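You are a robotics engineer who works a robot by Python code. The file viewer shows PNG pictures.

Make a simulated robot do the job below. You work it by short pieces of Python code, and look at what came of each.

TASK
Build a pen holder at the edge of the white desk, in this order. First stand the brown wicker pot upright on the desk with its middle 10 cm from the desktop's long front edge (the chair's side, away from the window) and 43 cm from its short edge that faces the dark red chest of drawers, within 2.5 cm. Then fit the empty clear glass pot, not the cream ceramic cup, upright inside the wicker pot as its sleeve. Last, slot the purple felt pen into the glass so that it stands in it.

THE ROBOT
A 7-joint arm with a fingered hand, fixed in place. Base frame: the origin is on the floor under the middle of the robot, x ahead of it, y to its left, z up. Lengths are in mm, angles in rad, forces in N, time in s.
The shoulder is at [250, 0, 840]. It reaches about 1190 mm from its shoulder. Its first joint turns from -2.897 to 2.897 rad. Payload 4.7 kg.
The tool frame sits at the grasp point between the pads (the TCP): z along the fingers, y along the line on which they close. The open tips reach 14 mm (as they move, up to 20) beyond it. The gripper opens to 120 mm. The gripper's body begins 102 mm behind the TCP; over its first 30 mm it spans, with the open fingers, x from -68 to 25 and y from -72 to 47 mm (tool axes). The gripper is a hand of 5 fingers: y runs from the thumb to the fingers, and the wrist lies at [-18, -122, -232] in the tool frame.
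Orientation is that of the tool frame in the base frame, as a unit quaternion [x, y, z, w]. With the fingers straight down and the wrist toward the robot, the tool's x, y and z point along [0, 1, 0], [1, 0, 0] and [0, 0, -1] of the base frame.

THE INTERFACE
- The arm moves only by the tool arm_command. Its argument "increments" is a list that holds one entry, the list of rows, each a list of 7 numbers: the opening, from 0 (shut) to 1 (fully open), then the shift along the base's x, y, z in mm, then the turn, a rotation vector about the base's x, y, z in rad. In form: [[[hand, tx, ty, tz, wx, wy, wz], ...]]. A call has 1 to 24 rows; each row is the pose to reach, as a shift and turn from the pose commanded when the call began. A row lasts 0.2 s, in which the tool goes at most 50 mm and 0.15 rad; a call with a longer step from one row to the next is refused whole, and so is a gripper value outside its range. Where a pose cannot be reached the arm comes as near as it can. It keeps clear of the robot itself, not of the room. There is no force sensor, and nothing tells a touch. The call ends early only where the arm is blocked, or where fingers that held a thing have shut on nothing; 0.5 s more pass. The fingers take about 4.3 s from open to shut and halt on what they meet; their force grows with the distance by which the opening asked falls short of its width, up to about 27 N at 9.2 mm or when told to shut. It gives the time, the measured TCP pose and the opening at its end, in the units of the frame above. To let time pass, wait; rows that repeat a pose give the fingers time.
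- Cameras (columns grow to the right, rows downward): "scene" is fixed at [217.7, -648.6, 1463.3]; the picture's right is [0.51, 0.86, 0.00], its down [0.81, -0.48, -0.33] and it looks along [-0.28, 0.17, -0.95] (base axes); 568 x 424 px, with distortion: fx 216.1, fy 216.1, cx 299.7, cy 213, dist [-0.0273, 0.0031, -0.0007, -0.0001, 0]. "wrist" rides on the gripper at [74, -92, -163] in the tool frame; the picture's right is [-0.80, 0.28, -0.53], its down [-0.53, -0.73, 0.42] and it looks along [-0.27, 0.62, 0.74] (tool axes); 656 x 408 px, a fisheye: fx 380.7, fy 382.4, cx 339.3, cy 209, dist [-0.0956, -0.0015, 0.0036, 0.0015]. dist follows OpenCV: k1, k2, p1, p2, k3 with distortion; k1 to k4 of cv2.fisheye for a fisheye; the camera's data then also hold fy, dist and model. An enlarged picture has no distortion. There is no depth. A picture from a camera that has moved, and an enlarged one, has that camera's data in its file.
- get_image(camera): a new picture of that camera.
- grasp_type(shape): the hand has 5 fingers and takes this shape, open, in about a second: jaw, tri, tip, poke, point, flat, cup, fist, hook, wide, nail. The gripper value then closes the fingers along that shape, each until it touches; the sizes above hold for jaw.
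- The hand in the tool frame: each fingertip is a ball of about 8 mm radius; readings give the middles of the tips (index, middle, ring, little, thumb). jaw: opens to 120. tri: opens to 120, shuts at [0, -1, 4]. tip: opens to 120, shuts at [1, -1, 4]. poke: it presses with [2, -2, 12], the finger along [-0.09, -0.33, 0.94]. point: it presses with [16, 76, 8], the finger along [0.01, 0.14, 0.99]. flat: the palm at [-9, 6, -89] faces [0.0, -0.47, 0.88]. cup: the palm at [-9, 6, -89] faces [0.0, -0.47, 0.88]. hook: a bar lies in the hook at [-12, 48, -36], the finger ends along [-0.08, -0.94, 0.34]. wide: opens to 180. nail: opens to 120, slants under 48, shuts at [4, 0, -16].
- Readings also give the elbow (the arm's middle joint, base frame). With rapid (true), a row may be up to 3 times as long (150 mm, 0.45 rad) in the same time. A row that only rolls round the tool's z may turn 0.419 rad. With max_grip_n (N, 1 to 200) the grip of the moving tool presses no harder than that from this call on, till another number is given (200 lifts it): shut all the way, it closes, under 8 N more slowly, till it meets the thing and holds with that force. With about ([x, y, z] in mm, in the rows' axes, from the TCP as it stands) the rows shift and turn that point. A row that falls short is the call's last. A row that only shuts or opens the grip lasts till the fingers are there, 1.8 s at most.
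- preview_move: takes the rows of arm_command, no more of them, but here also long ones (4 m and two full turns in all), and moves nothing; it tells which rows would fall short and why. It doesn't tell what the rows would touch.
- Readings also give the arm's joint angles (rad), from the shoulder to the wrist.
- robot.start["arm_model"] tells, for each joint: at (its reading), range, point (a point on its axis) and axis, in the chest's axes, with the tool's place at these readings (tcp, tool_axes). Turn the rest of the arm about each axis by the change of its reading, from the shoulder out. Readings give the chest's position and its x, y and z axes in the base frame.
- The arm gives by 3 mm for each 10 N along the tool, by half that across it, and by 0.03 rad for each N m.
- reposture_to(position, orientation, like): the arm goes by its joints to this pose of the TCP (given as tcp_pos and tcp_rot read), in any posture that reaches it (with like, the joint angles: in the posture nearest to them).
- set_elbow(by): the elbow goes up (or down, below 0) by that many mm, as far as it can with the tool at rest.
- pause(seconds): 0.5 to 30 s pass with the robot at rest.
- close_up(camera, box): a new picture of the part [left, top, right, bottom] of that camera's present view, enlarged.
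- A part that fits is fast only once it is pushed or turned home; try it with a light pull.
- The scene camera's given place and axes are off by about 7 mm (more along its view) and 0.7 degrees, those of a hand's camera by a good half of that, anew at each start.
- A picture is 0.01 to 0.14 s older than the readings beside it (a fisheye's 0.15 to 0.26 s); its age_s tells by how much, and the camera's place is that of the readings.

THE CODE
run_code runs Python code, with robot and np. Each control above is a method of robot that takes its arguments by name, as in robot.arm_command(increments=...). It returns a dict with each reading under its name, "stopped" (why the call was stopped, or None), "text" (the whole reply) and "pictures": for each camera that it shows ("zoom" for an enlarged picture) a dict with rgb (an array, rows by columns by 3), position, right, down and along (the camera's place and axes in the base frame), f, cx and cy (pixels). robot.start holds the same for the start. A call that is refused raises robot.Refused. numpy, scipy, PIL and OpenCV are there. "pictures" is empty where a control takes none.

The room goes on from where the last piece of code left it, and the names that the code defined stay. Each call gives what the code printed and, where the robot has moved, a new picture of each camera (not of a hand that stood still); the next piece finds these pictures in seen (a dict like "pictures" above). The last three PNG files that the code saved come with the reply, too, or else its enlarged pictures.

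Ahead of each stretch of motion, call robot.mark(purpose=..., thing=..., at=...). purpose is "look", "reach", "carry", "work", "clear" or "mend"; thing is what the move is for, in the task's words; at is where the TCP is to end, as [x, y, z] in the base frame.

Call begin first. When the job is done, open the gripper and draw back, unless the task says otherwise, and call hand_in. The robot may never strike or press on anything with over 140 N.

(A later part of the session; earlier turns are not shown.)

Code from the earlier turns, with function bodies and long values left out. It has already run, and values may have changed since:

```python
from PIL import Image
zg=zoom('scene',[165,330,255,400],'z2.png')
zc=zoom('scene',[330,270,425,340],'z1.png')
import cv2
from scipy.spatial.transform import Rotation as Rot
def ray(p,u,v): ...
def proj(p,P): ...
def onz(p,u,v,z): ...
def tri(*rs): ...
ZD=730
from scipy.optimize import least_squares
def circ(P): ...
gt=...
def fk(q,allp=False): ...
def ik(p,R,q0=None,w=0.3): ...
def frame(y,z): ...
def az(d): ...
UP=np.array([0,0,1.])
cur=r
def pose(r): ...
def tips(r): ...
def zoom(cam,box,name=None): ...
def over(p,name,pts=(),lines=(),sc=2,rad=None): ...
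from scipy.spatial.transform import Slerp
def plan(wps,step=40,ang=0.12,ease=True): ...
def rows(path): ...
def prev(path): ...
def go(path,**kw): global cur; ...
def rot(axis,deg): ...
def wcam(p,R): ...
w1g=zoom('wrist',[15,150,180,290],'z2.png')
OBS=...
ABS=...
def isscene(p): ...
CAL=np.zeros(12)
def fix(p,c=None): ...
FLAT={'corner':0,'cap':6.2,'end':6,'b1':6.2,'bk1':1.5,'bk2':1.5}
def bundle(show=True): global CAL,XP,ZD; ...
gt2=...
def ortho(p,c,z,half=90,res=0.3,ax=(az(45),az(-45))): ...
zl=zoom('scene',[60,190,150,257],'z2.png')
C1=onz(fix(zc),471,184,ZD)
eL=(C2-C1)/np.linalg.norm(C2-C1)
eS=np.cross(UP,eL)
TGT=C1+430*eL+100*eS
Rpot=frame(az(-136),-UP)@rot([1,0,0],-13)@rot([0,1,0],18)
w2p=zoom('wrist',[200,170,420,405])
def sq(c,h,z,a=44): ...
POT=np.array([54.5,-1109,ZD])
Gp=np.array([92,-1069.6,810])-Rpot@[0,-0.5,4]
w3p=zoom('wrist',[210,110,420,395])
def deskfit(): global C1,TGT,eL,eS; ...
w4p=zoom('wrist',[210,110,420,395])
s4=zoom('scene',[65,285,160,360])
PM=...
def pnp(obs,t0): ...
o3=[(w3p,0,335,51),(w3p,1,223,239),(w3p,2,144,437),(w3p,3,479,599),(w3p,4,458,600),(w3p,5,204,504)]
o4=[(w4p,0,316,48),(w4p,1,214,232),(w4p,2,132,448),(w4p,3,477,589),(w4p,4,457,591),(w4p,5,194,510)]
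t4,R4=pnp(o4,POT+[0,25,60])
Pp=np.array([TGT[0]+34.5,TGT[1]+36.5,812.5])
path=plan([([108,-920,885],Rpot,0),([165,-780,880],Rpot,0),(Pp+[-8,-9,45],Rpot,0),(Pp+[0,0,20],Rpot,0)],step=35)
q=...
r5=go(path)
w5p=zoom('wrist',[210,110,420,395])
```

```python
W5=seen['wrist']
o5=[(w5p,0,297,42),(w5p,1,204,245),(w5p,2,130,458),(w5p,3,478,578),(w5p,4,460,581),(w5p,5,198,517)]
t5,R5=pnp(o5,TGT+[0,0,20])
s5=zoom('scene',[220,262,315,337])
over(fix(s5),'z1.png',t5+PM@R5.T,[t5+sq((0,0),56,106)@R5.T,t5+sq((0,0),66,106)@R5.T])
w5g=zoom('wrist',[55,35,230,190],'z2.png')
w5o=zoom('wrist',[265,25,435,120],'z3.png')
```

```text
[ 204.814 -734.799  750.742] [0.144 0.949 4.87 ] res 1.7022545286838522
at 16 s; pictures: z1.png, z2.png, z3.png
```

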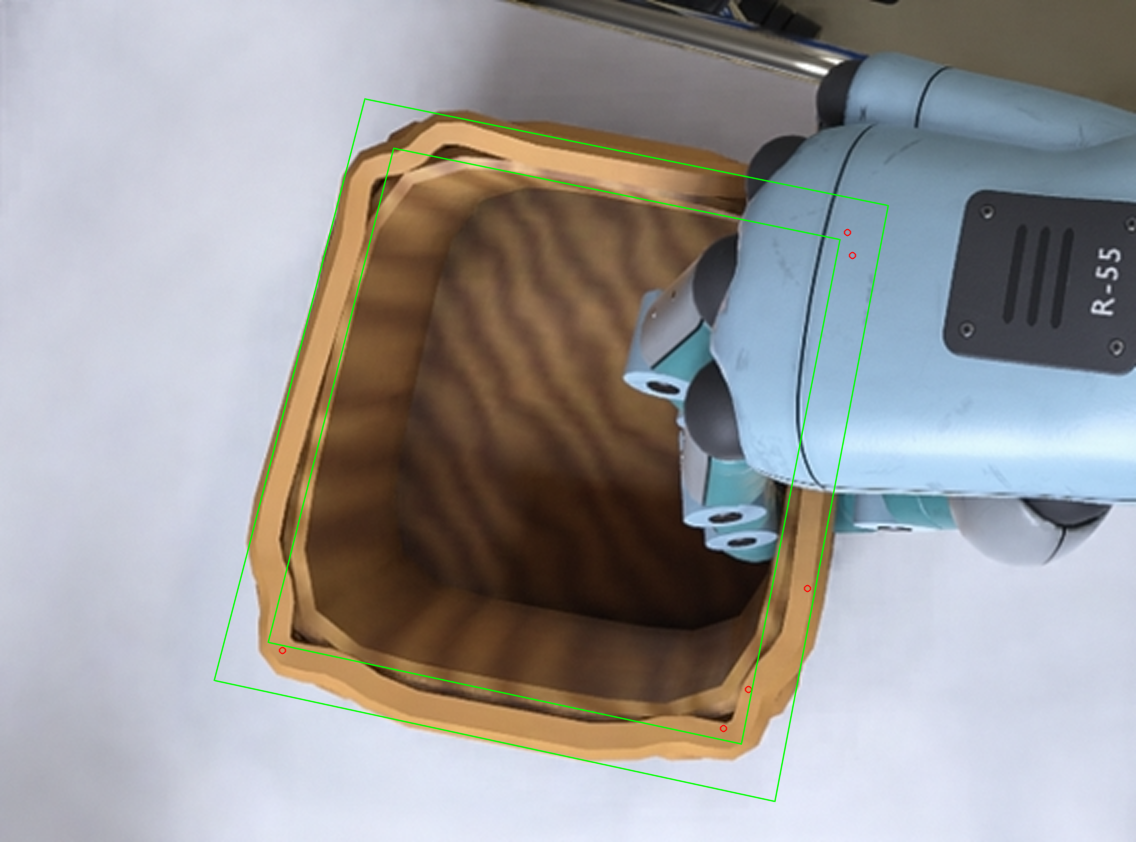

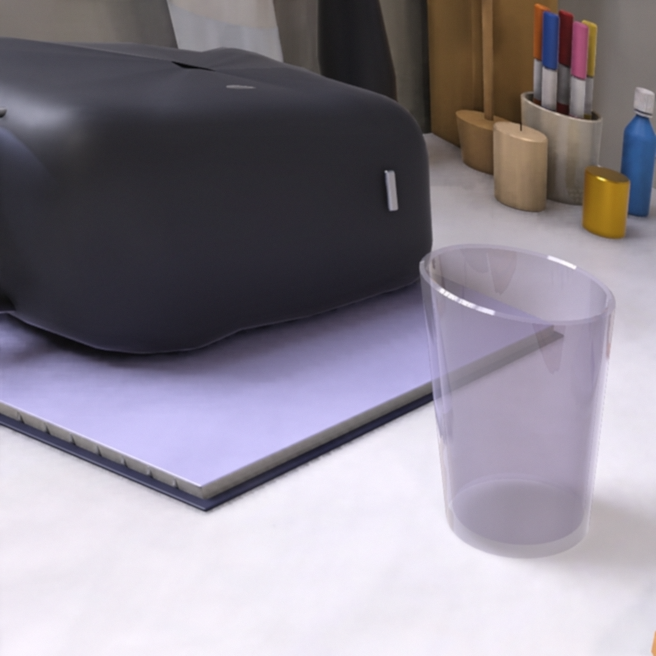

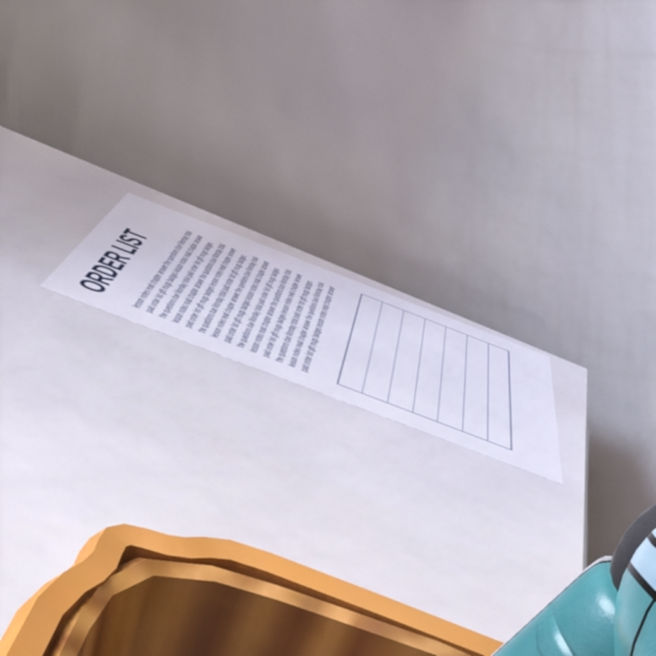

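```python
Rz=rot(UP,-3)
p5=pose(r5)[0]
Pp=np.r_[(TGT+Rz@(p5-t5))[:2],810.0]+[0.5,-0.5,0];Rp2=Rz@Rpot
robot.mark(purpose='carry',thing='brown wicker pot',at=Pp.tolist())
r6=go(plan([(Pp,Rp2,0)],step=10))
robot.mark(purpose='clear',thing='brown wicker pot',at=(Pp+[0,0,70]).tolist())
r7=go([(Pp,Rp2,0.35)])
OBS['bk2'].append((w5g,207,510));OBS['pg2'].append((w5g,201,487));OBS['pg1'].append((w5g,563,324))
OBS['olc'].append((w5o,128,193));OBS['lcorner']=[(zl,181,156),(w5o,587,368)];FLAT['lcorner']=0
OBS['ob1']=[(zl,174,258),(w5o,509,350)];OBS['ob2']=[(zl,447,309),(w5o,512,449)];FLAT['ob1']=FLAT['ob2']=0.3
VIEW={}
def vkey(p): return tuple(np.round(p['position']/4).astype(int))
_fix=fix
def fix(p,c=None,V=None):
    c=(CAL if c is None else c).copy();V=VIEW if V is None else V
    if not isscene(p) and vkey(p) in V: c[6:]+=V[vkey(p)]
    return _fix(p,c)
def bundle(show=True):
    global CAL,XP,ZD,VIEW
    names=list(OBS);keys=sorted({vkey(o[0]) for n in names for o in OBS[n] if not isscene(o[0])});nv=len(keys)
    X0=np.array([tri(*[ray(*o) for o in OBS[n]])[0] for n in names])
    sig=np.r_[4,4,7,[np.radians(.45)]*3,2.5,2.5,4,[np.radians(.27)]*3];sv=np.r_[[0.5]*3,[0.002]*3]
    def f(x):
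        c=x[:12]*sig;zd=x[12];v=x[13:13+6*nv];X=x[13+6*nv:].reshape(-1,3);res=[x[:12],v]
        V=dict(zip(keys,v.reshape(-1,6)*sv));cache={}
        def F(p):
            if id(p) not in cache: cache[id(p)]=fix(p,c,V)
            return cache[id(p)]
        for n,P in zip(names,X):
            for p,u,v_ in OBS[n]: res.append((proj(F(p),P)[0]-[u,v_])/1.3)
            if n in FLAT: res.append([(P[2]-FLAT[n]-zd)/0.7])
        for p,u,v_,P in ABS: res.append((proj(F(p),P)[0]-[u,v_])/(2.5*p['f']/np.linalg.norm(P-p['position'])))
        return np.concatenate(res)
    s=least_squares(f,np.r_[np.zeros(12),730,np.zeros(6*nv),X0.ravel()])
    CAL=s.x[:12]*sig;XP=dict(zip(names,s.x[13+6*nv:].reshape(-1,3)));ZD=s.x[12];VIEW=dict(zip(keys,s.x[13:13+6*nv].reshape(-1,6)*sv))
    sd=np.sqrt(np.diag(np.linalg.inv(s.jac.T@s.jac)))
    print('cost',2*s.cost,len(s.fun)-len(s.x),'cal/sig',s.x[:12],'ZD',ZD,sd[12]);print(s.x[13:13+6*nv].reshape(-1,6))
    if show:
        for i,n in enumerate(names): print(n,XP[n],sd[13+6*nv+3*i:16+6*nv+3*i])
bundle();deskfit()
gt3=[(419,266),(432,251),(470,244),(520,250),(570,264),(605,284),(616,303),(604,319),(565,325),(520,321),(470,307),(435,288)]
for h in (116,118,120,122): print(h,[circ([onz(fix(p),*q,ZD+h) for q in g])[:2] for p,g in((zg,gt),(w1g,gt2),(w5g,gt3))])
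```

```text
time_s: 17.2
tcp_pos: [242.4, -699.4, 812.6]
tcp_rot: [0.9, -0.391, 0.094, 0.168]
opening: 0.0
shape: tri
fingertips: [[7.0, 4.6, 5.3], [-11.5, 5.0, 5.7], [-30.1, -5.1, -77.8], [-43.6, -7.5, -84.5], [-1.5, -11.4, 2.3]]
joint angles: [1.454, 0.072, 0.499, 1.77, -1.585, 0.51, 2.41]
elbow: [269.3, -182.8, 1264.0]
joints allow a turn about the tool's z of: [2.094, -0.524]
chest position: [250.1, 0.1, 839.0]
chest axes: [[1.0, 0.0, -0.0001], [0.0, 1.0, 0.0], [0.0001, 0.0, 1.0]]
err [-0.062 -1.746  2.6  ] [-0.002  0.003 -0.001]
time_s: 18.9
tcp_pos: [243.0, -698.7, 810.1]
tcp_rot: [0.9, -0.392, 0.094, 0.167]
opening: 43.6
shape: tri
fingertips: [[10.2, 28.9, 5.5], [-11.2, 29.2, 3.5], [-29.5, -8.8, -66.5], [-43.2, -10.3, -73.5], [1.0, -31.3, 3.0]]
joint angles: [1.454, 0.073, 0.503, 1.77, -1.588, 0.511, 2.416]
elbow: [269.3, -190.0, 1265.2]
joints allow a turn about the tool's z of: [2.094, -0.524]
chest position: [250.2, -0.0, 839.0]
chest axes: [[1.0, 0.0, -0.0001], [0.0, 1.0, 0.0001], [0.0001, -0.0001, 1.0]]
err [ 0.538 -1.046  0.1  ] [-0.     0.002 -0.003]
cost 80.48136948030236 62 cal/sig [ 0.33  -0.87  -0.191 -0.2    0.458 -1.011  0.443 -0.015 -0.134 -0.747 -0.321 -0.351] ZD 731.8928846062668 1.7341684237115658
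[[ 0.226  0.093  0.211 -0.393  0.627  0.366]
 [-0.128  0.591 -0.474 -0.86  -2.174 -1.653]
 [-0.098 -0.544  0.481  0.576  0.31  -0.154]
 [ 0.088 -0.143 -0.235  0.36   1.101  1.292]]
corner [ 433.929 -361.298  731.71 ] [1.589 1.673 1.84 ]
paper [ 450.505 -428.773  741.681] [1.642 1.639 2.263]
box [ 457.767 -465.422  741.738] [1.626 1.61  2.289]
post [ 441.139 -348.897  727.488] [1.721 1.735 2.262]
cap [  -6.735 -842.28   738.039] [0.838 0.915 1.787]
end [  91.872 -940.193  737.998] [0.966 1.134 1.847]
b1 [  21.17  -869.632  738.021] [0.908 0.994 1.862]
bk1 [  185.922 -1142.874   733.848] [1.234 1.405 1.838]
bk2 [ 385.975 -962.292  733.314] [1.291 1.392 1.744]
pg1 [  192.635 -1141.984   743.762] [1.234 1.444 1.997]
pg2 [ 386.176 -969.99   739.805] [1.269 1.437 1.875]
potfar [   53.739 -1184.558   836.674] [1.277 1.554 1.711]
potright [  125.775 -1111.42    836.401] [1.124 1.364 1.755]
tdisc [  28.022 -773.51   990.527] [1.344 1.667 3.679]
idisc [  24.416 -870.59  1017.162] [0.886 1.401 1.849]
olc [ -127.65  -1393.586   732.166] [1.971 2.584 1.861]
olT [  -91.236 -1324.358   731.994] [1.798 2.203 1.851]
lcorner [ -380.45  -1185.397   731.821] [2.317 2.092 1.853]
ob1 [ -318.132 -1202.672   732.223] [2.121 2.059 1.85 ]
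ob2 [ -208.244 -1074.445   732.287] [1.679 1.555 1.813]
target [ 202.38  -737.751  731.893] [-0.704 -0.711  0.   ]
116 [(array([ 265.333, -944.899]), np.float64(36.12466955838482)), (array([ 267.898, -946.357]), np.float64(36.349439496103464)), (array([ 261.677, -954.375]), np.float64(37.74445509758143))]
118 [(array([ 265.173, -943.931]), np.float64(36.007724199781144)), (array([ 266.573, -944.608]), np.float64(36.09320394602189)), (array([ 262.879, -949.578]), np.float64(37.201954429939896))]
120 [(array([ 265.013, -942.963]), np.float64(35.89077884121273)), (array([ 265.248, -942.858]), np.float64(35.83696839592654)), (array([ 264.082, -944.781]), np.float64(36.659453762325384))]
122 [(array([ 264.853, -941.996]), np.float64(35.773833482598576)), (array([ 263.924, -941.108]), np.float64(35.58073284583185)), (array([ 265.285, -939.985]), np.float64(36.116953094721374))]
at 19 s; pictures: scene, wrist
```

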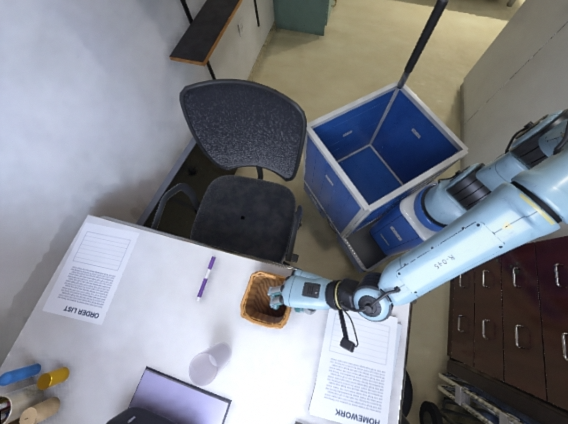

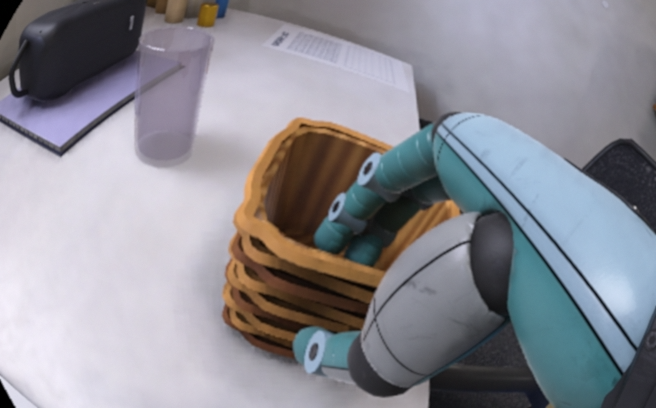

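```python
GL=np.array([265,-943,852.3])
Rg=frame(az(-90),-UP)@rot([0,1,0],-12);print(Rg)
Gg=GL-[0,0,19]-Rg@[0,-0.5,4];print(Gg)
sl=Slerp([0,1],Rot.from_matrix([Rp2,Rg]))
up=Pp+[0,3,62]
full=plan([(up,Rp2,0.35),([248,-760,912],sl(0.3).as_matrix(),0.5),([262,-910,915],sl(0.93).as_matrix(),0.82),(Gg+[0,0,55],Rg,0.86)],step=36)
prev(full+[(Gg,Rg,0.86)])
for p,R,g in full: print(p,round(g,2))
```

```text
[[ 0.978  0.    -0.208]
 [ 0.    -1.    -0.   ]
 [-0.208  0.    -0.978]]
[ 265.832 -943.5    837.213]
13 every row is in reach
fingertips at the last pose, as now bent (base frame): [[275.0, -973.0, 830.0], [254.0, -973.0, 836.0], [251.0, -935.0, 909.0], [239.0, -934.0, 918.0], [265.0, -913.0, 834.0]]
[ 242.462 -695.765  830.816] 0.35
[ 242.462 -694.665  865.223] 0.35
[ 243.195 -703.459  887.814] 0.39
[ 245.712 -733.41   905.511] 0.45
[ 248.353 -764.002  912.178] 0.51
[ 250.69  -790.524  913.197] 0.57
[ 253.091 -817.485  913.968] 0.63
[ 255.591 -844.838  914.512] 0.68
[ 258.222 -872.533  914.846] 0.74
[ 261.017 -900.522  914.991] 0.8
[ 264.123 -928.989  904.978] 0.84
[ 265.832 -943.5    892.213] 0.86
at 19 s; pictures: scene, wrist
```

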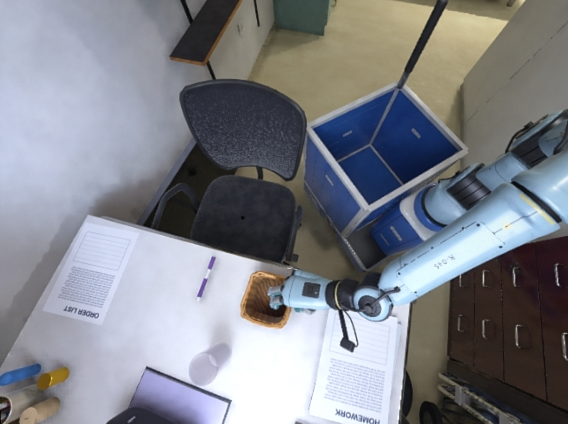

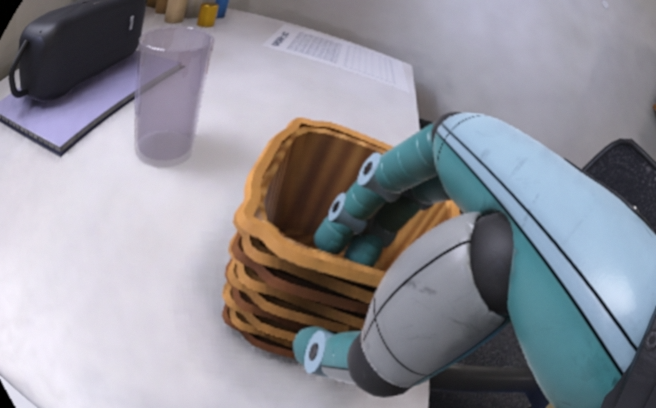

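```python
robot.mark(purpose='reach',thing='clear glass pot',at=Gg.tolist())
r8=go(full)
def ring(c,r,z): a=np.linspace(0,2*np.pi,49);return np.c_[c[0]+r*np.cos(a),c[1]+r*np.sin(a),np.full(49,z)]
w8g=zoom('wrist',[200,180,420,400])
over(fix(w8g),'z1.png',[],[ring(GL,36,GL[2]),ring(GL,34.2,ZD)])
```

```text
time_s: 22.2
tcp_pos: [265.8, -945.0, 890.8]
tcp_rot: [0.995, 0.001, -0.104, -0.001]
opening: 101.9
shape: tri
fingertips: [[11.3, 58.6, 5.6], [-9.5, 59.1, 4.3], [-30.2, -8.2, -65.4], [-43.2, -10.3, -73.5], [0.3, -60.5, 3.2]]
joint angles: [1.515, 0.88, -0.096, 0.923, -0.278, 0.808, 0.112]
elbow: [270.5, -389.6, 1138.3]
joints allow a turn about the tool's z of: [1.047, -0.698]
chest position: [250.1, -0.1, 839.0]
chest axes: [[1.0, 0.0, -0.0001], [0.0, 1.0, 0.0002], [0.0001, -0.0002, 1.0]]
err [-0.032 -1.5   -1.413] [ 0.002 -0.001  0.002]
at 22 s; pictures: scene, wrist, z1.png
```

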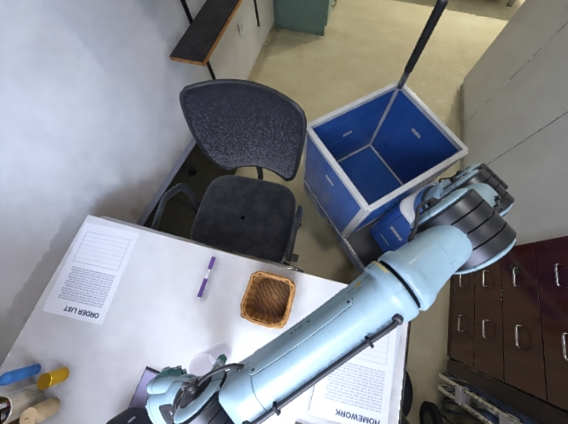

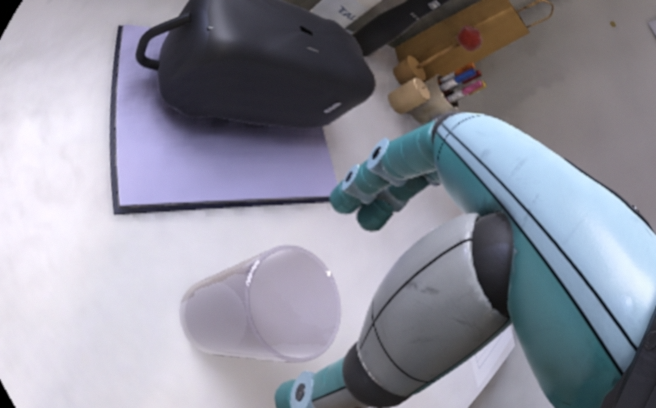

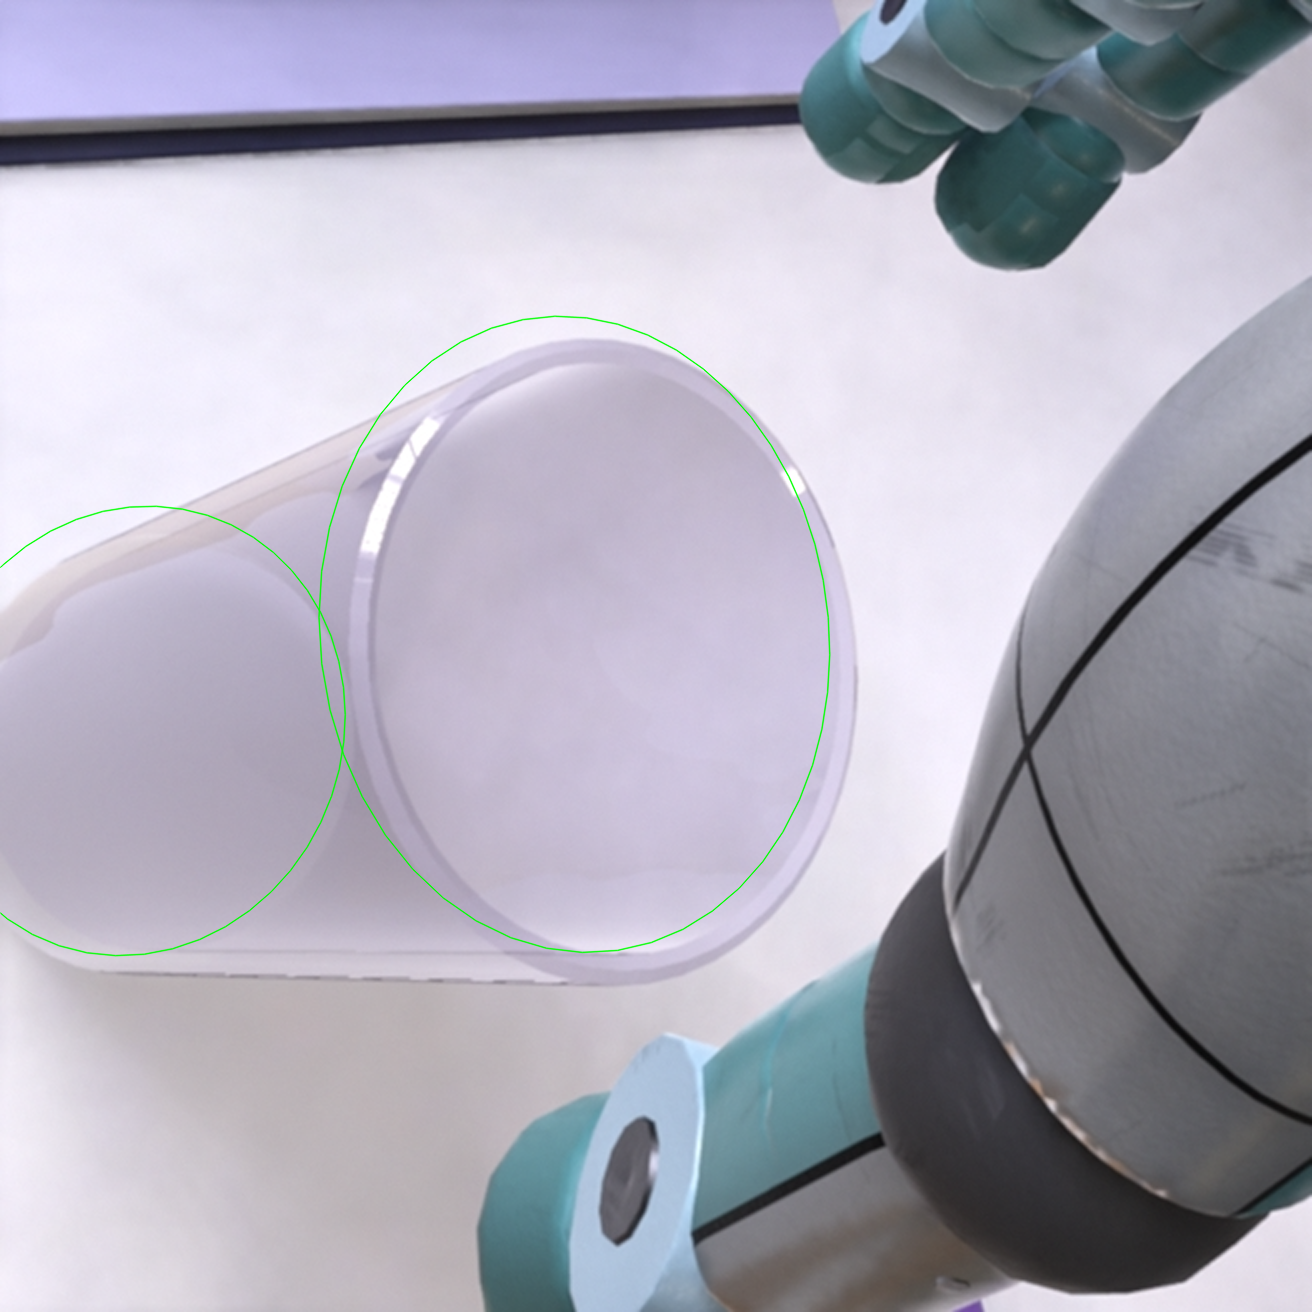

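```python
gt8=[(u/2-.25,v/2-.25) for u,v in [(590,338),(700,368),(790,455),(840,565),(857,680),(835,820),(770,925),(700,970),(620,986),(349,640),(360,550),(430,412),(500,358)]]
for z in (848,850,852,854,856,858): print(z,[circ([onz(fix(p),*q,z) for q in g]) for p,g in((w8g,gt8),)],circ([onz(w8g,*q,z) for q in gt8]))
w8b=zoom('wrist',[85,175,165,240],'z1.png')
s8=zoom('scene',[220,262,315,337])
Image.fromarray(np.hstack([ortho(s8,TGT,836,half=110,res=0.35),ortho(s8,TGT,ZD,half=110,res=0.35)])).save('z2.png')
```

```text
848 [(array([ 257.274, -944.223]), np.float64(37.6528356448791), np.float64(0.46913924527783024))] (array([ 258.539, -944.697]), np.float64(37.49006905814738), np.float64(0.43283213092683326))
850 [(array([ 258.474, -943.26 ]), np.float64(37.252531965572935), np.float64(0.46415162183561876))] (array([ 259.737, -943.722]), np.float64(37.08910575270304), np.float64(0.42820291028743185))
852 [(array([ 259.673, -942.297]), np.float64(36.8522282862772), np.float64(0.4591639983832039))] (array([ 260.936, -942.748]), np.float64(36.688142447278), np.float64(0.42357368962488806))
854 [(array([ 260.873, -941.333]), np.float64(36.45192460696831), np.float64(0.4541763749406016))] (array([ 262.134, -941.774]), np.float64(36.28717914184241), np.float64(0.4189444689739119))
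856 [(array([ 262.072, -940.37 ]), np.float64(36.05162092767003), np.float64(0.4491887514906594))] (array([ 263.333, -940.799]), np.float64(35.88621583641863), np.float64(0.41431524831453714))
858 [(array([ 263.271, -939.407]), np.float64(35.65131724837782), np.float64(0.44420112803631184))] (array([ 264.531, -939.825]), np.float64(35.4852525309726), np.float64(0.40968602767540574))
at 22 s; pictures: z1.png, z2.png
```

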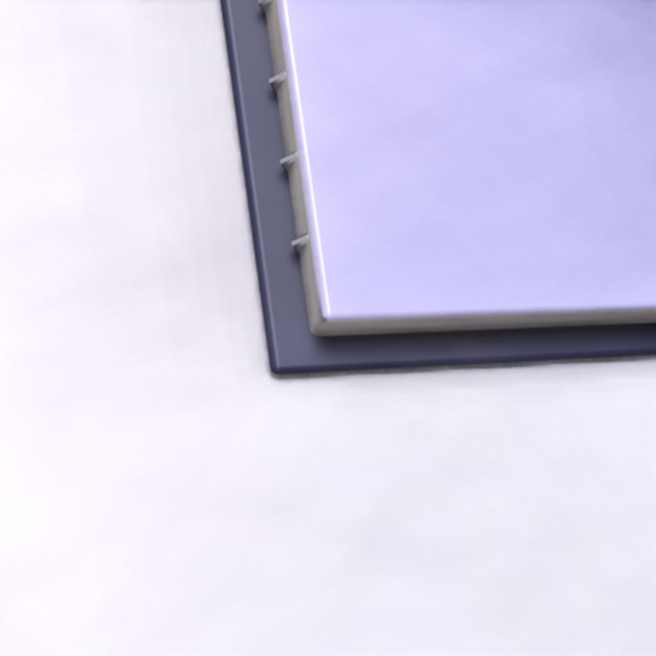

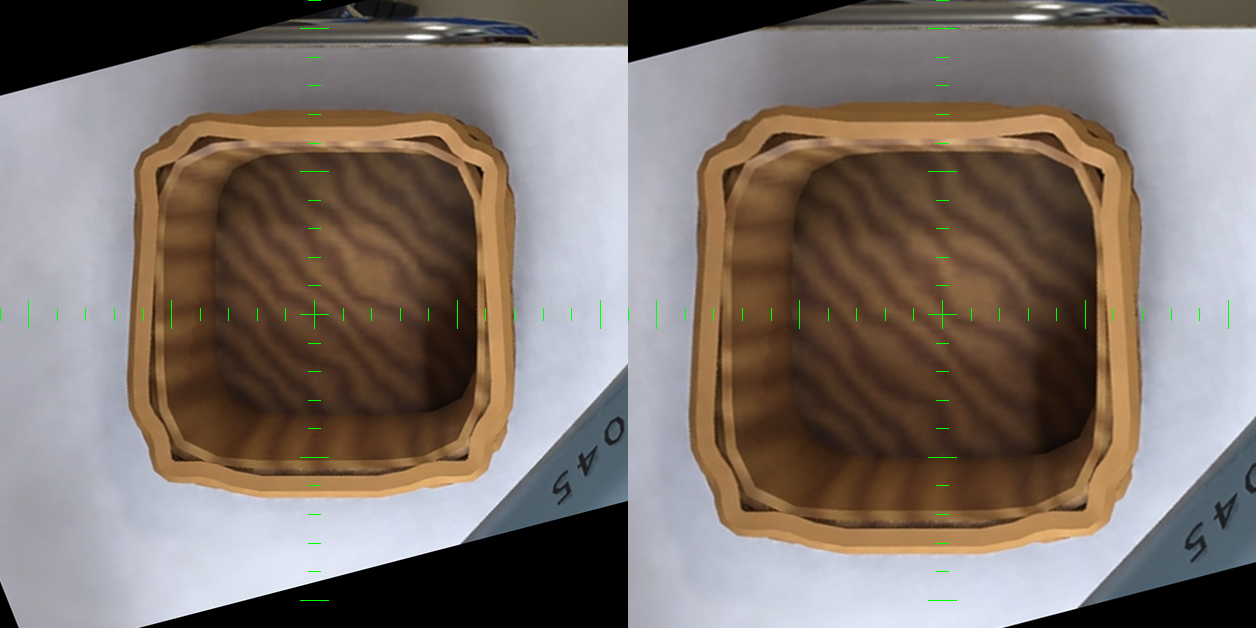

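```python
OBS['bk2'].append((w8b,272,375));OBS['pg2'].append((w8b,323,319))
bundle(False);deskfit()
for h in (118,120,122): print(ZD+h,[np.r_[circ([onz(fix(p),*q,ZD+h) for q in g])[:2]].round(1).tolist() for p,g in((zg,gt),(w1g,gt2),(w5g,gt3),(w8g,gt8))])
```

```text
cost 88.79869222110123 66 cal/sig [ 0.207 -0.936 -0.203 -0.115  0.479 -0.937  0.878 -0.474 -0.22  -0.771 -0.189 -0.253] ZD 734.0921836602622 1.531281399942965
[[ 0.228  0.192  0.29  -0.771  0.601  0.425]
 [-0.396  0.97  -0.721 -1.321 -2.396 -1.978]
 [ 0.151  0.158  0.247  0.225  0.619 -0.534]
 [ 0.258 -0.34   0.184  0.405  1.176  1.214]
 [-0.065 -1.074 -0.028  1.135 -0.081  0.766]]
target [ 200.83  -738.621  734.092] [-0.704 -0.71   0.   ]
852.0921836602622 [[264.0, -943.0, 35.9], [265.2, -943.7, 35.9], [262.0, -947.7, 37.0], [259.6, -944.8, 37.1]]
854.0921836602622 [[263.9, -942.1, 35.8], [263.9, -941.9, 35.7], [263.2, -942.9, 36.4], [260.8, -943.8, 36.7]]
856.0921836602622 [[263.7, -941.1, 35.6], [262.6, -940.2, 35.4], [264.4, -938.1, 35.9], [261.9, -942.9, 36.3]]
at 22 s; pictures: none, as the robot has not moved
```

```python
GL=np.array([262.5,-941.5,855.5])
Gg=np.array([263.2,-940.8,841.0])
robot.mark(purpose='reach',thing='clear glass pot',at=Gg.tolist())
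r9=go(plan([(Gg,Rg,0.82)],step=20)+[(Gg,Rg,0.0)],max_grip_n=14);print(tips(r9))
w9g=zoom('wrist',[190,160,420,380])
over(fix(w9g),'z1.png',[],[ring(GL,36,GL[2]),ring(GL,34.2,ZD)])
```

```text
time_s: 25.6
tcp_pos: [263.8, -939.9, 840.5]
tcp_rot: [0.995, 0.003, -0.104, -0.001]
opening: 62.9
shape: tri
fingertips: [[10.9, 41.5, 5.4], [-9.9, 41.0, 4.4], [-29.4, -6.7, -74.6], [-43.5, -8.4, -81.5], [0.5, -39.8, 3.4]]
joint angles: [1.517, 0.853, -0.045, 1.011, -0.311, 0.7, 0.155]
elbow: [271.0, -390.1, 1138.9]
joints allow a turn about the tool's z of: [1.222, -0.873]
chest position: [250.2, -0.1, 839.0]
chest axes: [[1.0, 0.0, -0.0001], [0.0, 1.0, 0.0002], [0.0001, -0.0002, 1.0]]
err [ 0.6  0.9 -0.5] [ 0.003 -0.001  0.006]
[[ 273.586 -981.325  832.854]
 [ 253.44  -980.954  838.135]
 [ 250.424 -933.483  919.584]
 [ 238.046 -931.88   929.255]
 [ 263.357 -900.093  837.174]]
at 26 s; pictures: scene, wrist, z1.png
```

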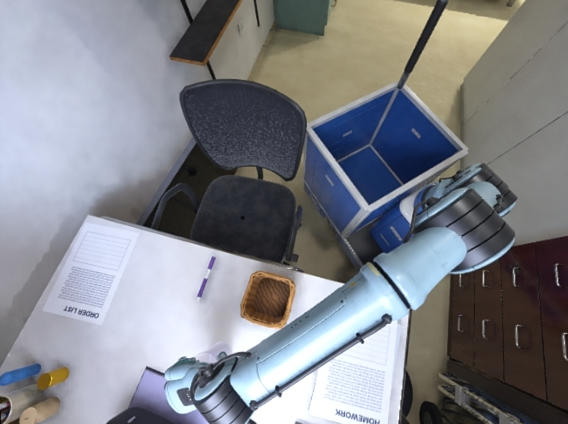

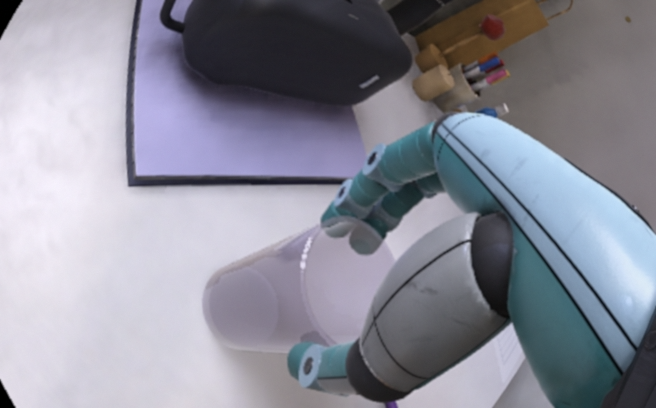

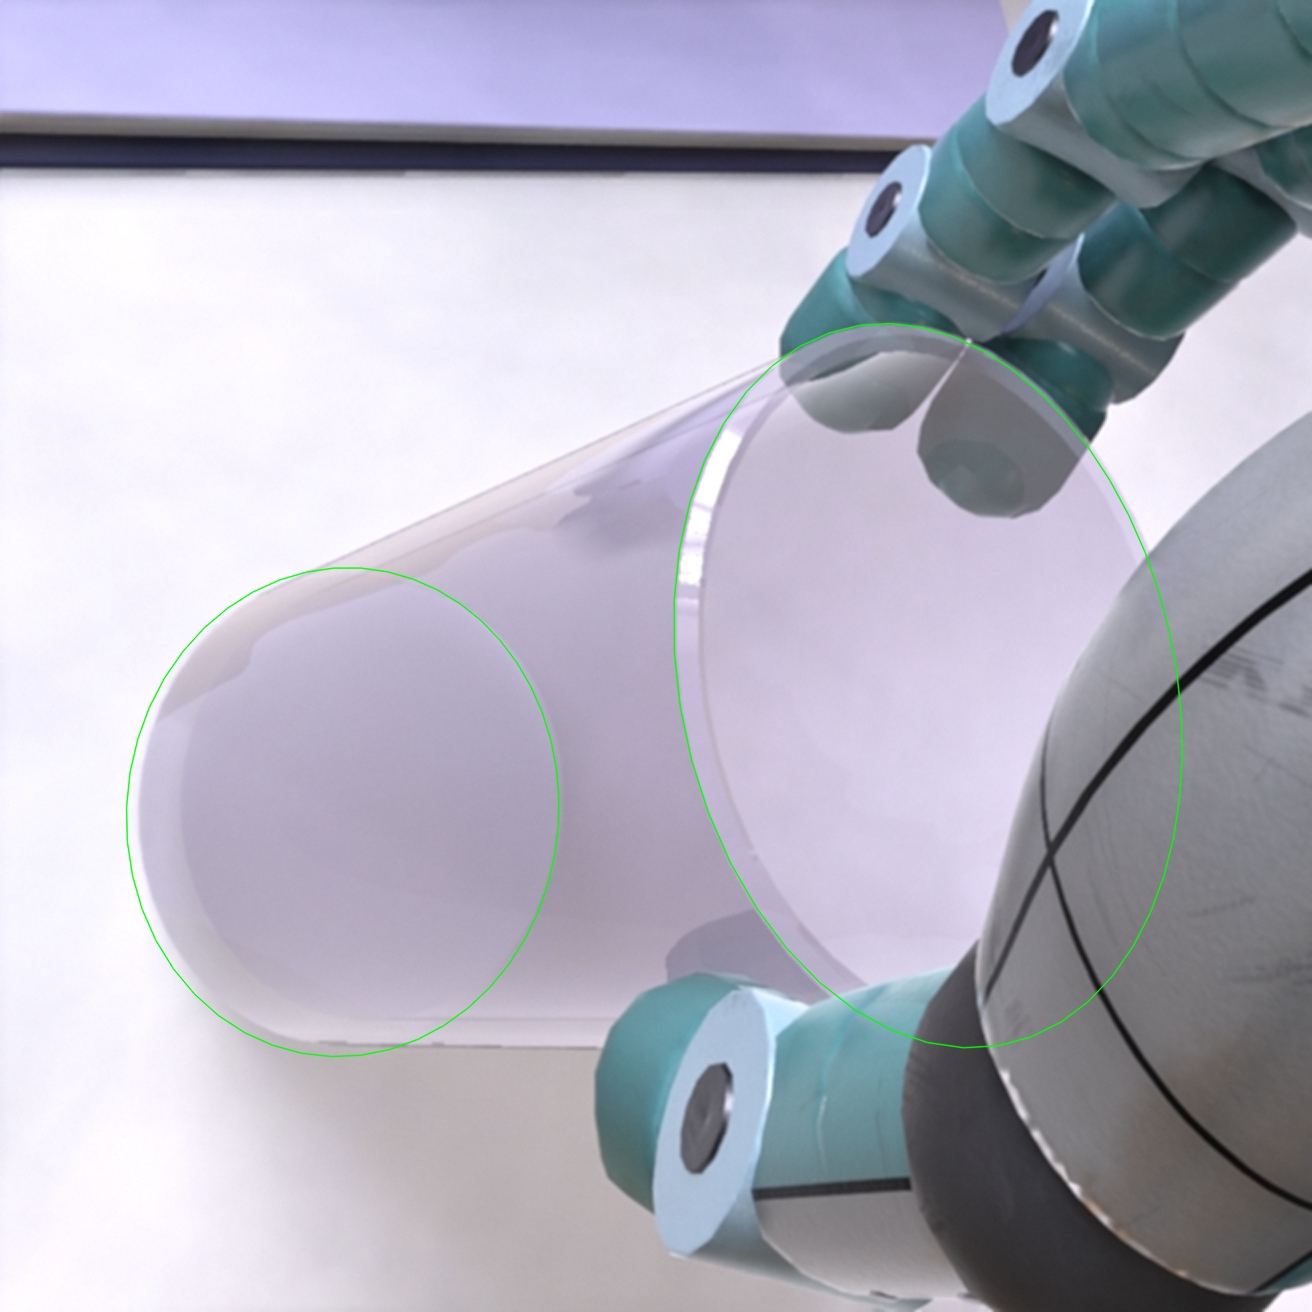

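```python
POT=np.array([200.4,-735,ZD])
Pg=np.array([201.5,-734.2,845.0])
robot.mark(purpose='carry',thing='clear glass pot',at=Pg.tolist())
path=plan([(Gg+[0,2,70],Rg,0),([252,-905,966],Rg,0),([226,-820,982],Rg,0),([201.5,-734.2,970],Rg,0)],step=32)
for p,R,g in path: print(p)
r10=go(path)
def glass_at(r): 
    d=pose(r)[0]-pose(r9)[0];return [ring(GL+d,36,GL[2]+d[2]),ring(GL+d,34.2,ZD+d[2])]
w10=zoom('wrist',[120,180,400,408])
over(fix(w10),'z1.png',[],glass_at(r10)+[sq(POT,55,839)])
```

```text
[ 263.2   -940.691  857.815]
[ 263.2   -939.859  889.687]
[ 262.854 -937.409  919.557]
[ 257.668 -921.95   950.582]
[ 250.527 -900.403  967.964]
[ 241.899 -872.732  976.019]
[ 232.086 -840.422  980.988]
[ 222.916 -809.519  981.845]
[ 214.22  -779.49   979.538]
[ 205.696 -749.329  974.074]
[ 201.5 -734.2  970. ]
time_s: 28.4
tcp_pos: [202.7, -733.1, 969.2]
tcp_rot: [0.994, 0.001, -0.105, 0.0]
opening: 62.2
shape: tri
fingertips: [[10.9, 41.5, 5.4], [-9.9, 41.0, 4.4], [-30.1, -4.7, -77.9], [-44.0, -6.0, -84.3], [0.5, -39.8, 3.4]]
joint angles: [1.599, 0.284, 0.037, 1.56, -0.257, 0.616, 0.058]
elbow: [245.5, -187.2, 1292.4]
joints allow a turn about the tool's z of: [2.269, -2.094]
chest position: [250.2, -0.1, 839.0]
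chest axes: [[1.0, 0.0, -0.0001], [0.0, 1.0, 0.0002], [0.0001, -0.0002, 1.0]]
err [ 1.2  1.1 -0.8] [0.    0.001 0.002]
at 28 s; pictures: scene, wrist, z1.png
```

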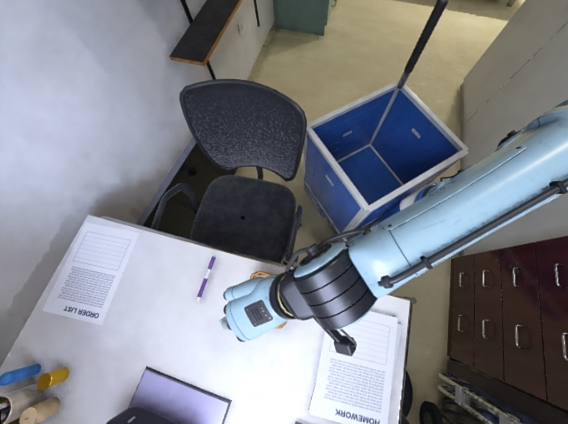

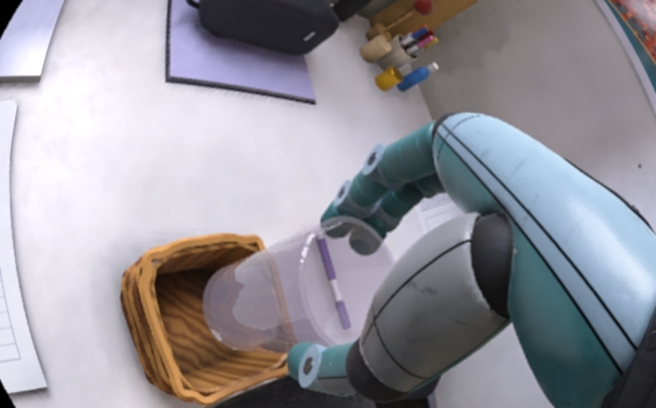

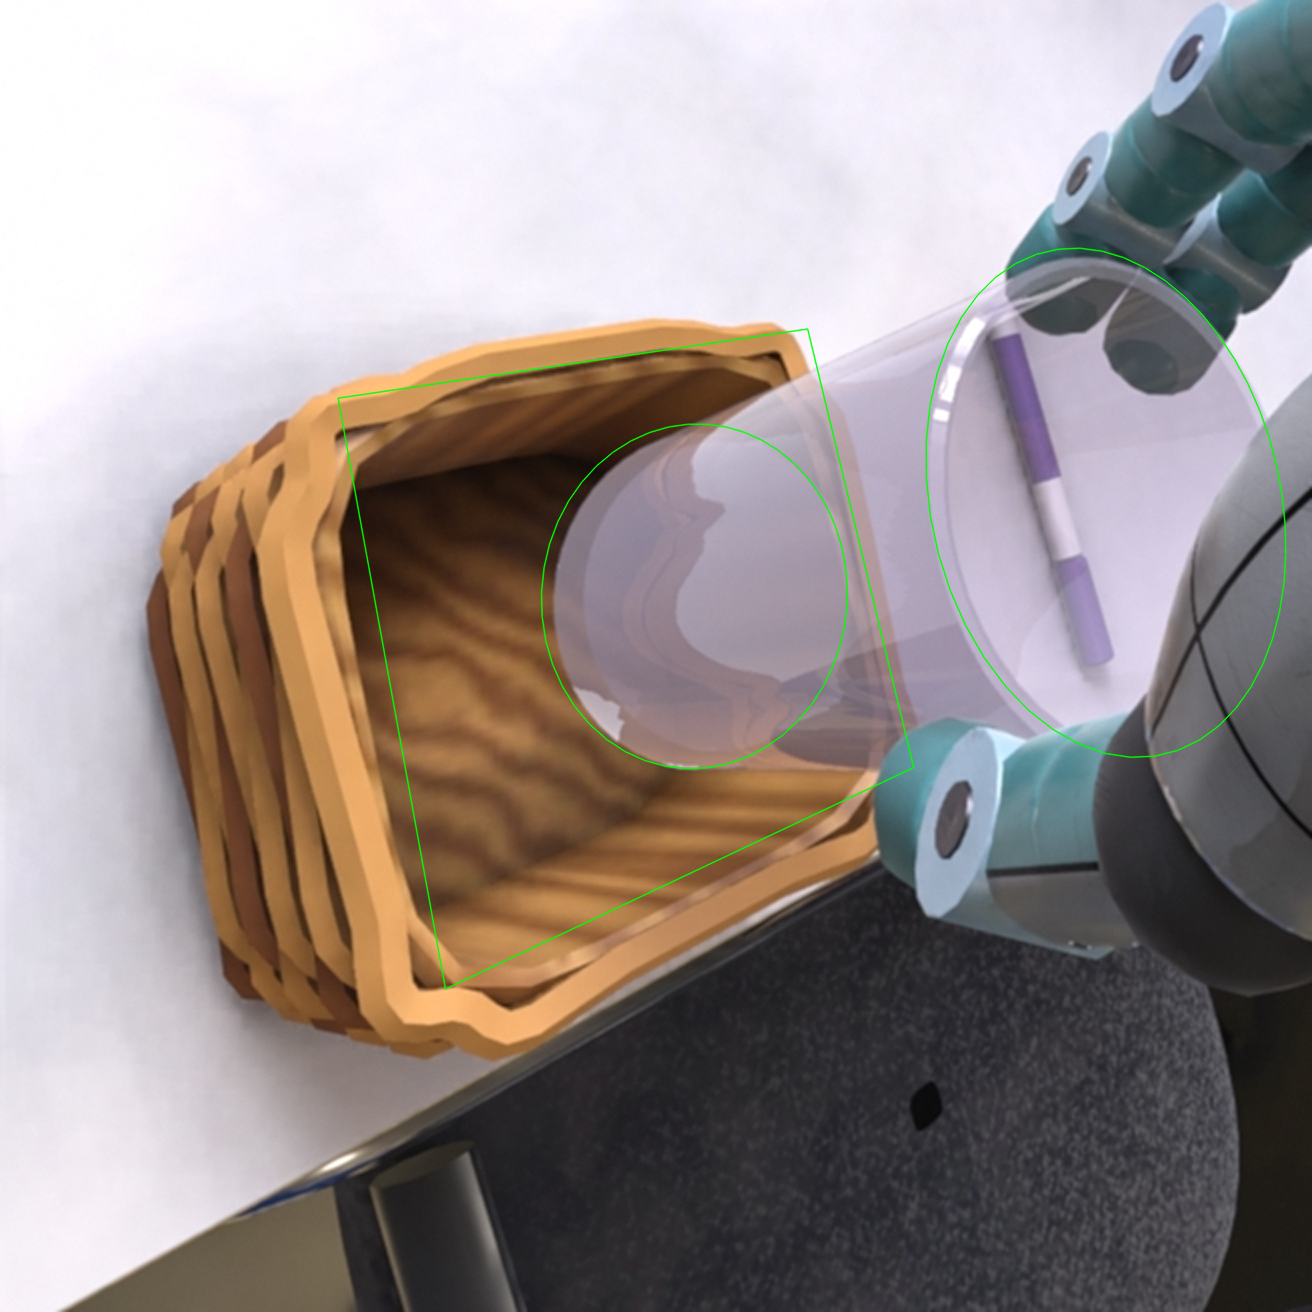

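```python
w10b=zoom('wrist',[155,40,325,120],'z2.png')
w10n=zoom('wrist',[295,222,375,337],'z3.png')
Image.fromarray(np.vstack([np.hstack([ortho(p,POT,z,half=80,res=0.35) for p in (s8,w10)]) for z in (839,ZD+4)])).save('z1.png')
```

```text
at 28 s; pictures: z2.png, z3.png, z1.png
```

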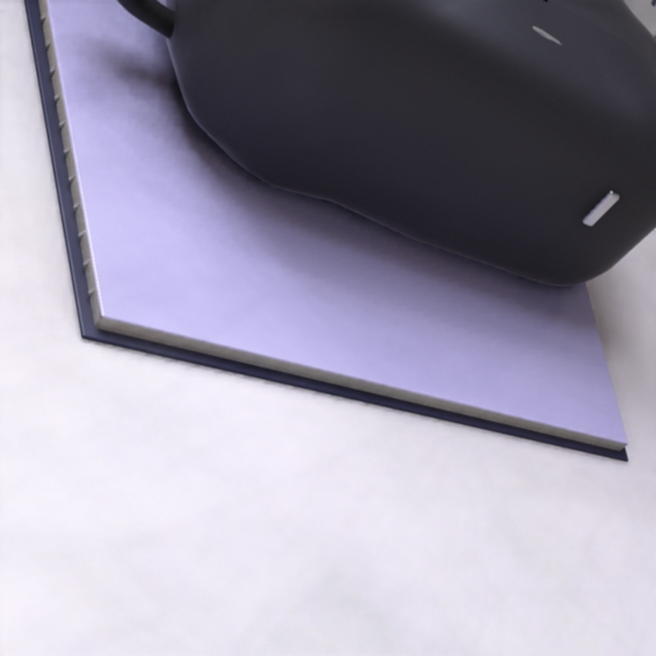

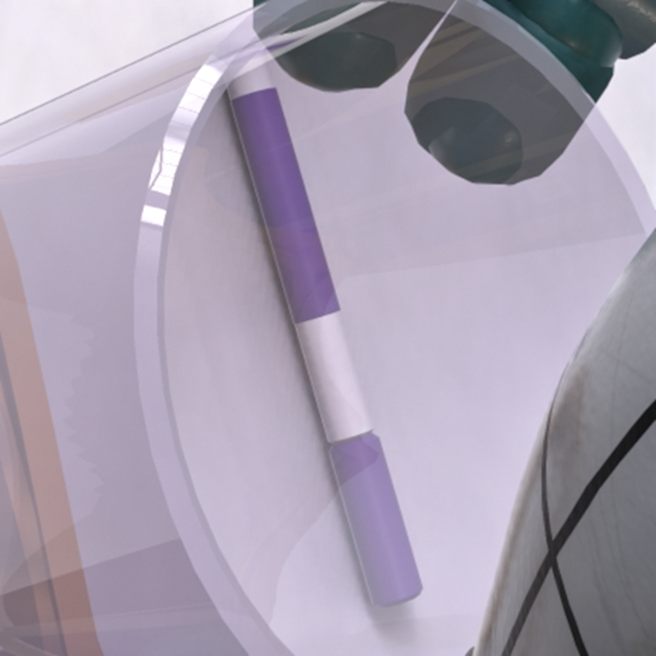

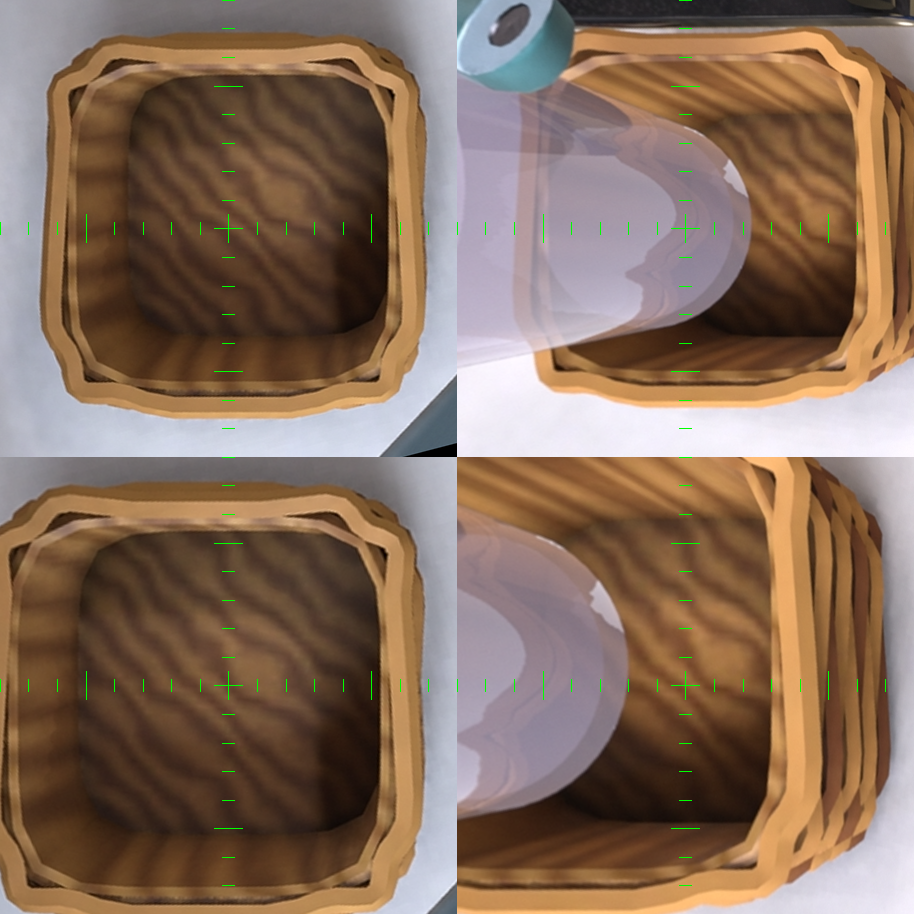

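```python
OBS['bk2'].append((w10b,82,338));OBS['pg2'].append((w10b,101,317));OBS['bk1'].append((w10b,628,461));OBS['pg1'].append((w10b,627,444))
OBS['cap'].append((w10n,397,598));OBS['b1'].append((w10n,352,439))
bundle(True);deskfit()
def orth0(p,c,z,half,res):
    n=int(2*half/res);g=(np.arange(n)-n/2)*res;A,B=np.meshgrid(g,g)
    P=np.array([c[0],c[1],z])+A.reshape(-1,1)*az(45)+B.reshape(-1,1)*az(-45)
    u=proj(fix(p),P).reshape(n,n,2).astype(np.float32)
    im=np.log(cv2.remap(np.ascontiguousarray(p['rgb']),u[...,0],u[...,1],cv2.INTER_CUBIC).mean(2).astype(np.float32)+5)
    return cv2.GaussianBlur(im,(0,0),1.5)-cv2.GaussianBlur(im,(0,0),12)
for c,h,zs in ((POT+5*az(45),17,(ZD,ZD+4,ZD+8,ZD+12)),(POT+48*az(45)+48*az(-45),9,(836,839,842))):
  for z in zs:
    m=cv2.matchTemplate(orth0(s8,c,z,h+9,0.3),orth0(w10,c,z,h,0.3),cv2.TM_CCOEFF_NORMED);_,mx,_,l=cv2.minMaxLoc(m)
    print(round(z,1),round(mx,2),(np.array(l)-30)*0.3)
```

```text
cost 118.37767619822934 78 cal/sig [ 0.341 -1.157 -0.258 -0.193  0.457 -0.875  1.056 -0.504 -0.317 -0.487  0.075  0.015] ZD 734.9904855843588 1.4175940474241993
[[ 0.054  0.255  0.349 -1.027  0.027  0.209]
 [-0.358  1.336 -1.249 -2.051 -2.839 -2.299]
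 [-0.021  0.265  0.088 -0.136  0.283 -0.511]
 [ 0.903 -1.278  0.965  2.435  2.307  1.387]
 [-0.04  -0.087  0.023 -0.06   0.745  0.811]
 [-0.326 -0.592 -0.216  0.631 -0.491  0.409]]
corner [ 432.591 -362.232  734.981] [1.445 1.529 1.541]
paper [ 448.843 -429.548  745.3  ] [1.495 1.497 2.012]
box [ 456.039 -466.066  745.354] [1.478 1.466 2.037]
post [ 439.593 -349.959  731.171] [1.573 1.591 2.008]
cap [  -7.441 -840.716  741.349] [0.804 0.806 1.437]
end [  90.91  -938.8    741.049] [0.904 1.022 1.559]
b1 [  20.464 -868.332  741.364] [0.869 0.868 1.496]
bk1 [  184.609 -1141.427   736.834] [1.093 1.226 1.527]
bk2 [ 384.277 -961.146  736.067] [1.057 1.156 1.448]
pg1 [  191.334 -1141.56    744.91 ] [1.096 1.272 1.668]
pg2 [ 384.314 -968.966  742.516] [1.052 1.188 1.547]
potfar [   52.515 -1183.359   838.61 ] [1.193 1.385 1.533]
potright [  124.574 -1110.465   838.223] [1.037 1.221 1.582]
tdisc [  27.696 -772.398  993.476] [1.33  1.631 3.532]
idisc [  23.801 -869.358 1019.377] [0.872 1.348 1.687]
olc [ -128.297 -1390.732   735.233] [1.832 2.355 1.572]
olT [  -91.833 -1321.778   735.053] [1.67  1.994 1.567]
lcorner [ -380.339 -1182.981   734.922] [2.208 1.956 1.559]
ob1 [ -318.199 -1200.271   735.316] [2.015 1.916 1.557]
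ob2 [ -208.44  -1072.483   735.328] [1.601 1.442 1.525]
target [ 200.621 -738.345  734.99 ] [-0.704 -0.71   0.   ]
735.0 0.94 [1.2 1.2]
739.0 0.93 [0.3 0.9]
743.0 0.93 [-0.6  0.6]
747.0 0.93 [-2.1  0. ]
836 0.64 [0.6 0.9]
839 0.63 [-0.3  0.9]
842 0.62 [-1.2  0.9]
at 28 s; pictures: none, as the robot has not moved
```

```python
Pg=np.array([202.3,-734,844.0])
robot.mark(purpose='carry',thing='clear glass pot',at=Pg.tolist())
path=[(np.r_[Pg[:2],z],Rg,0) for z in (958,936,912,888,868,855,848,844)]
r11=go(path)
w11=zoom('wrist',[190,160,420,380])
over(fix(w11),'z1.png',[],glass_at(r11))
```

```text
time_s: 30.3
tcp_pos: [202.9, -735.4, 845.1]
tcp_rot: [0.994, 0.001, -0.105, -0.001]
opening: 62.4
shape: tri
fingertips: [[10.9, 41.5, 5.4], [-9.9, 41.0, 4.4], [-30.1, -4.7, -77.9], [-44.0, -6.0, -84.3], [0.5, -39.8, 3.4]]
joint angles: [1.599, 0.311, 0.162, 1.658, -0.408, 0.38, 0.229]
elbow: [241.3, -222.3, 1266.6]
joints allow a turn about the tool's z of: [0.0, 0.0]
chest position: [250.2, -0.0, 839.0]
chest axes: [[1.0, 0.0, -0.0001], [0.0, 1.0, 0.0001], [0.0001, -0.0001, 1.0]]
err [ 0.6 -1.4  1.1] [0.002 0.001 0.002]
at 30 s; pictures: scene, wrist, z1.png
```

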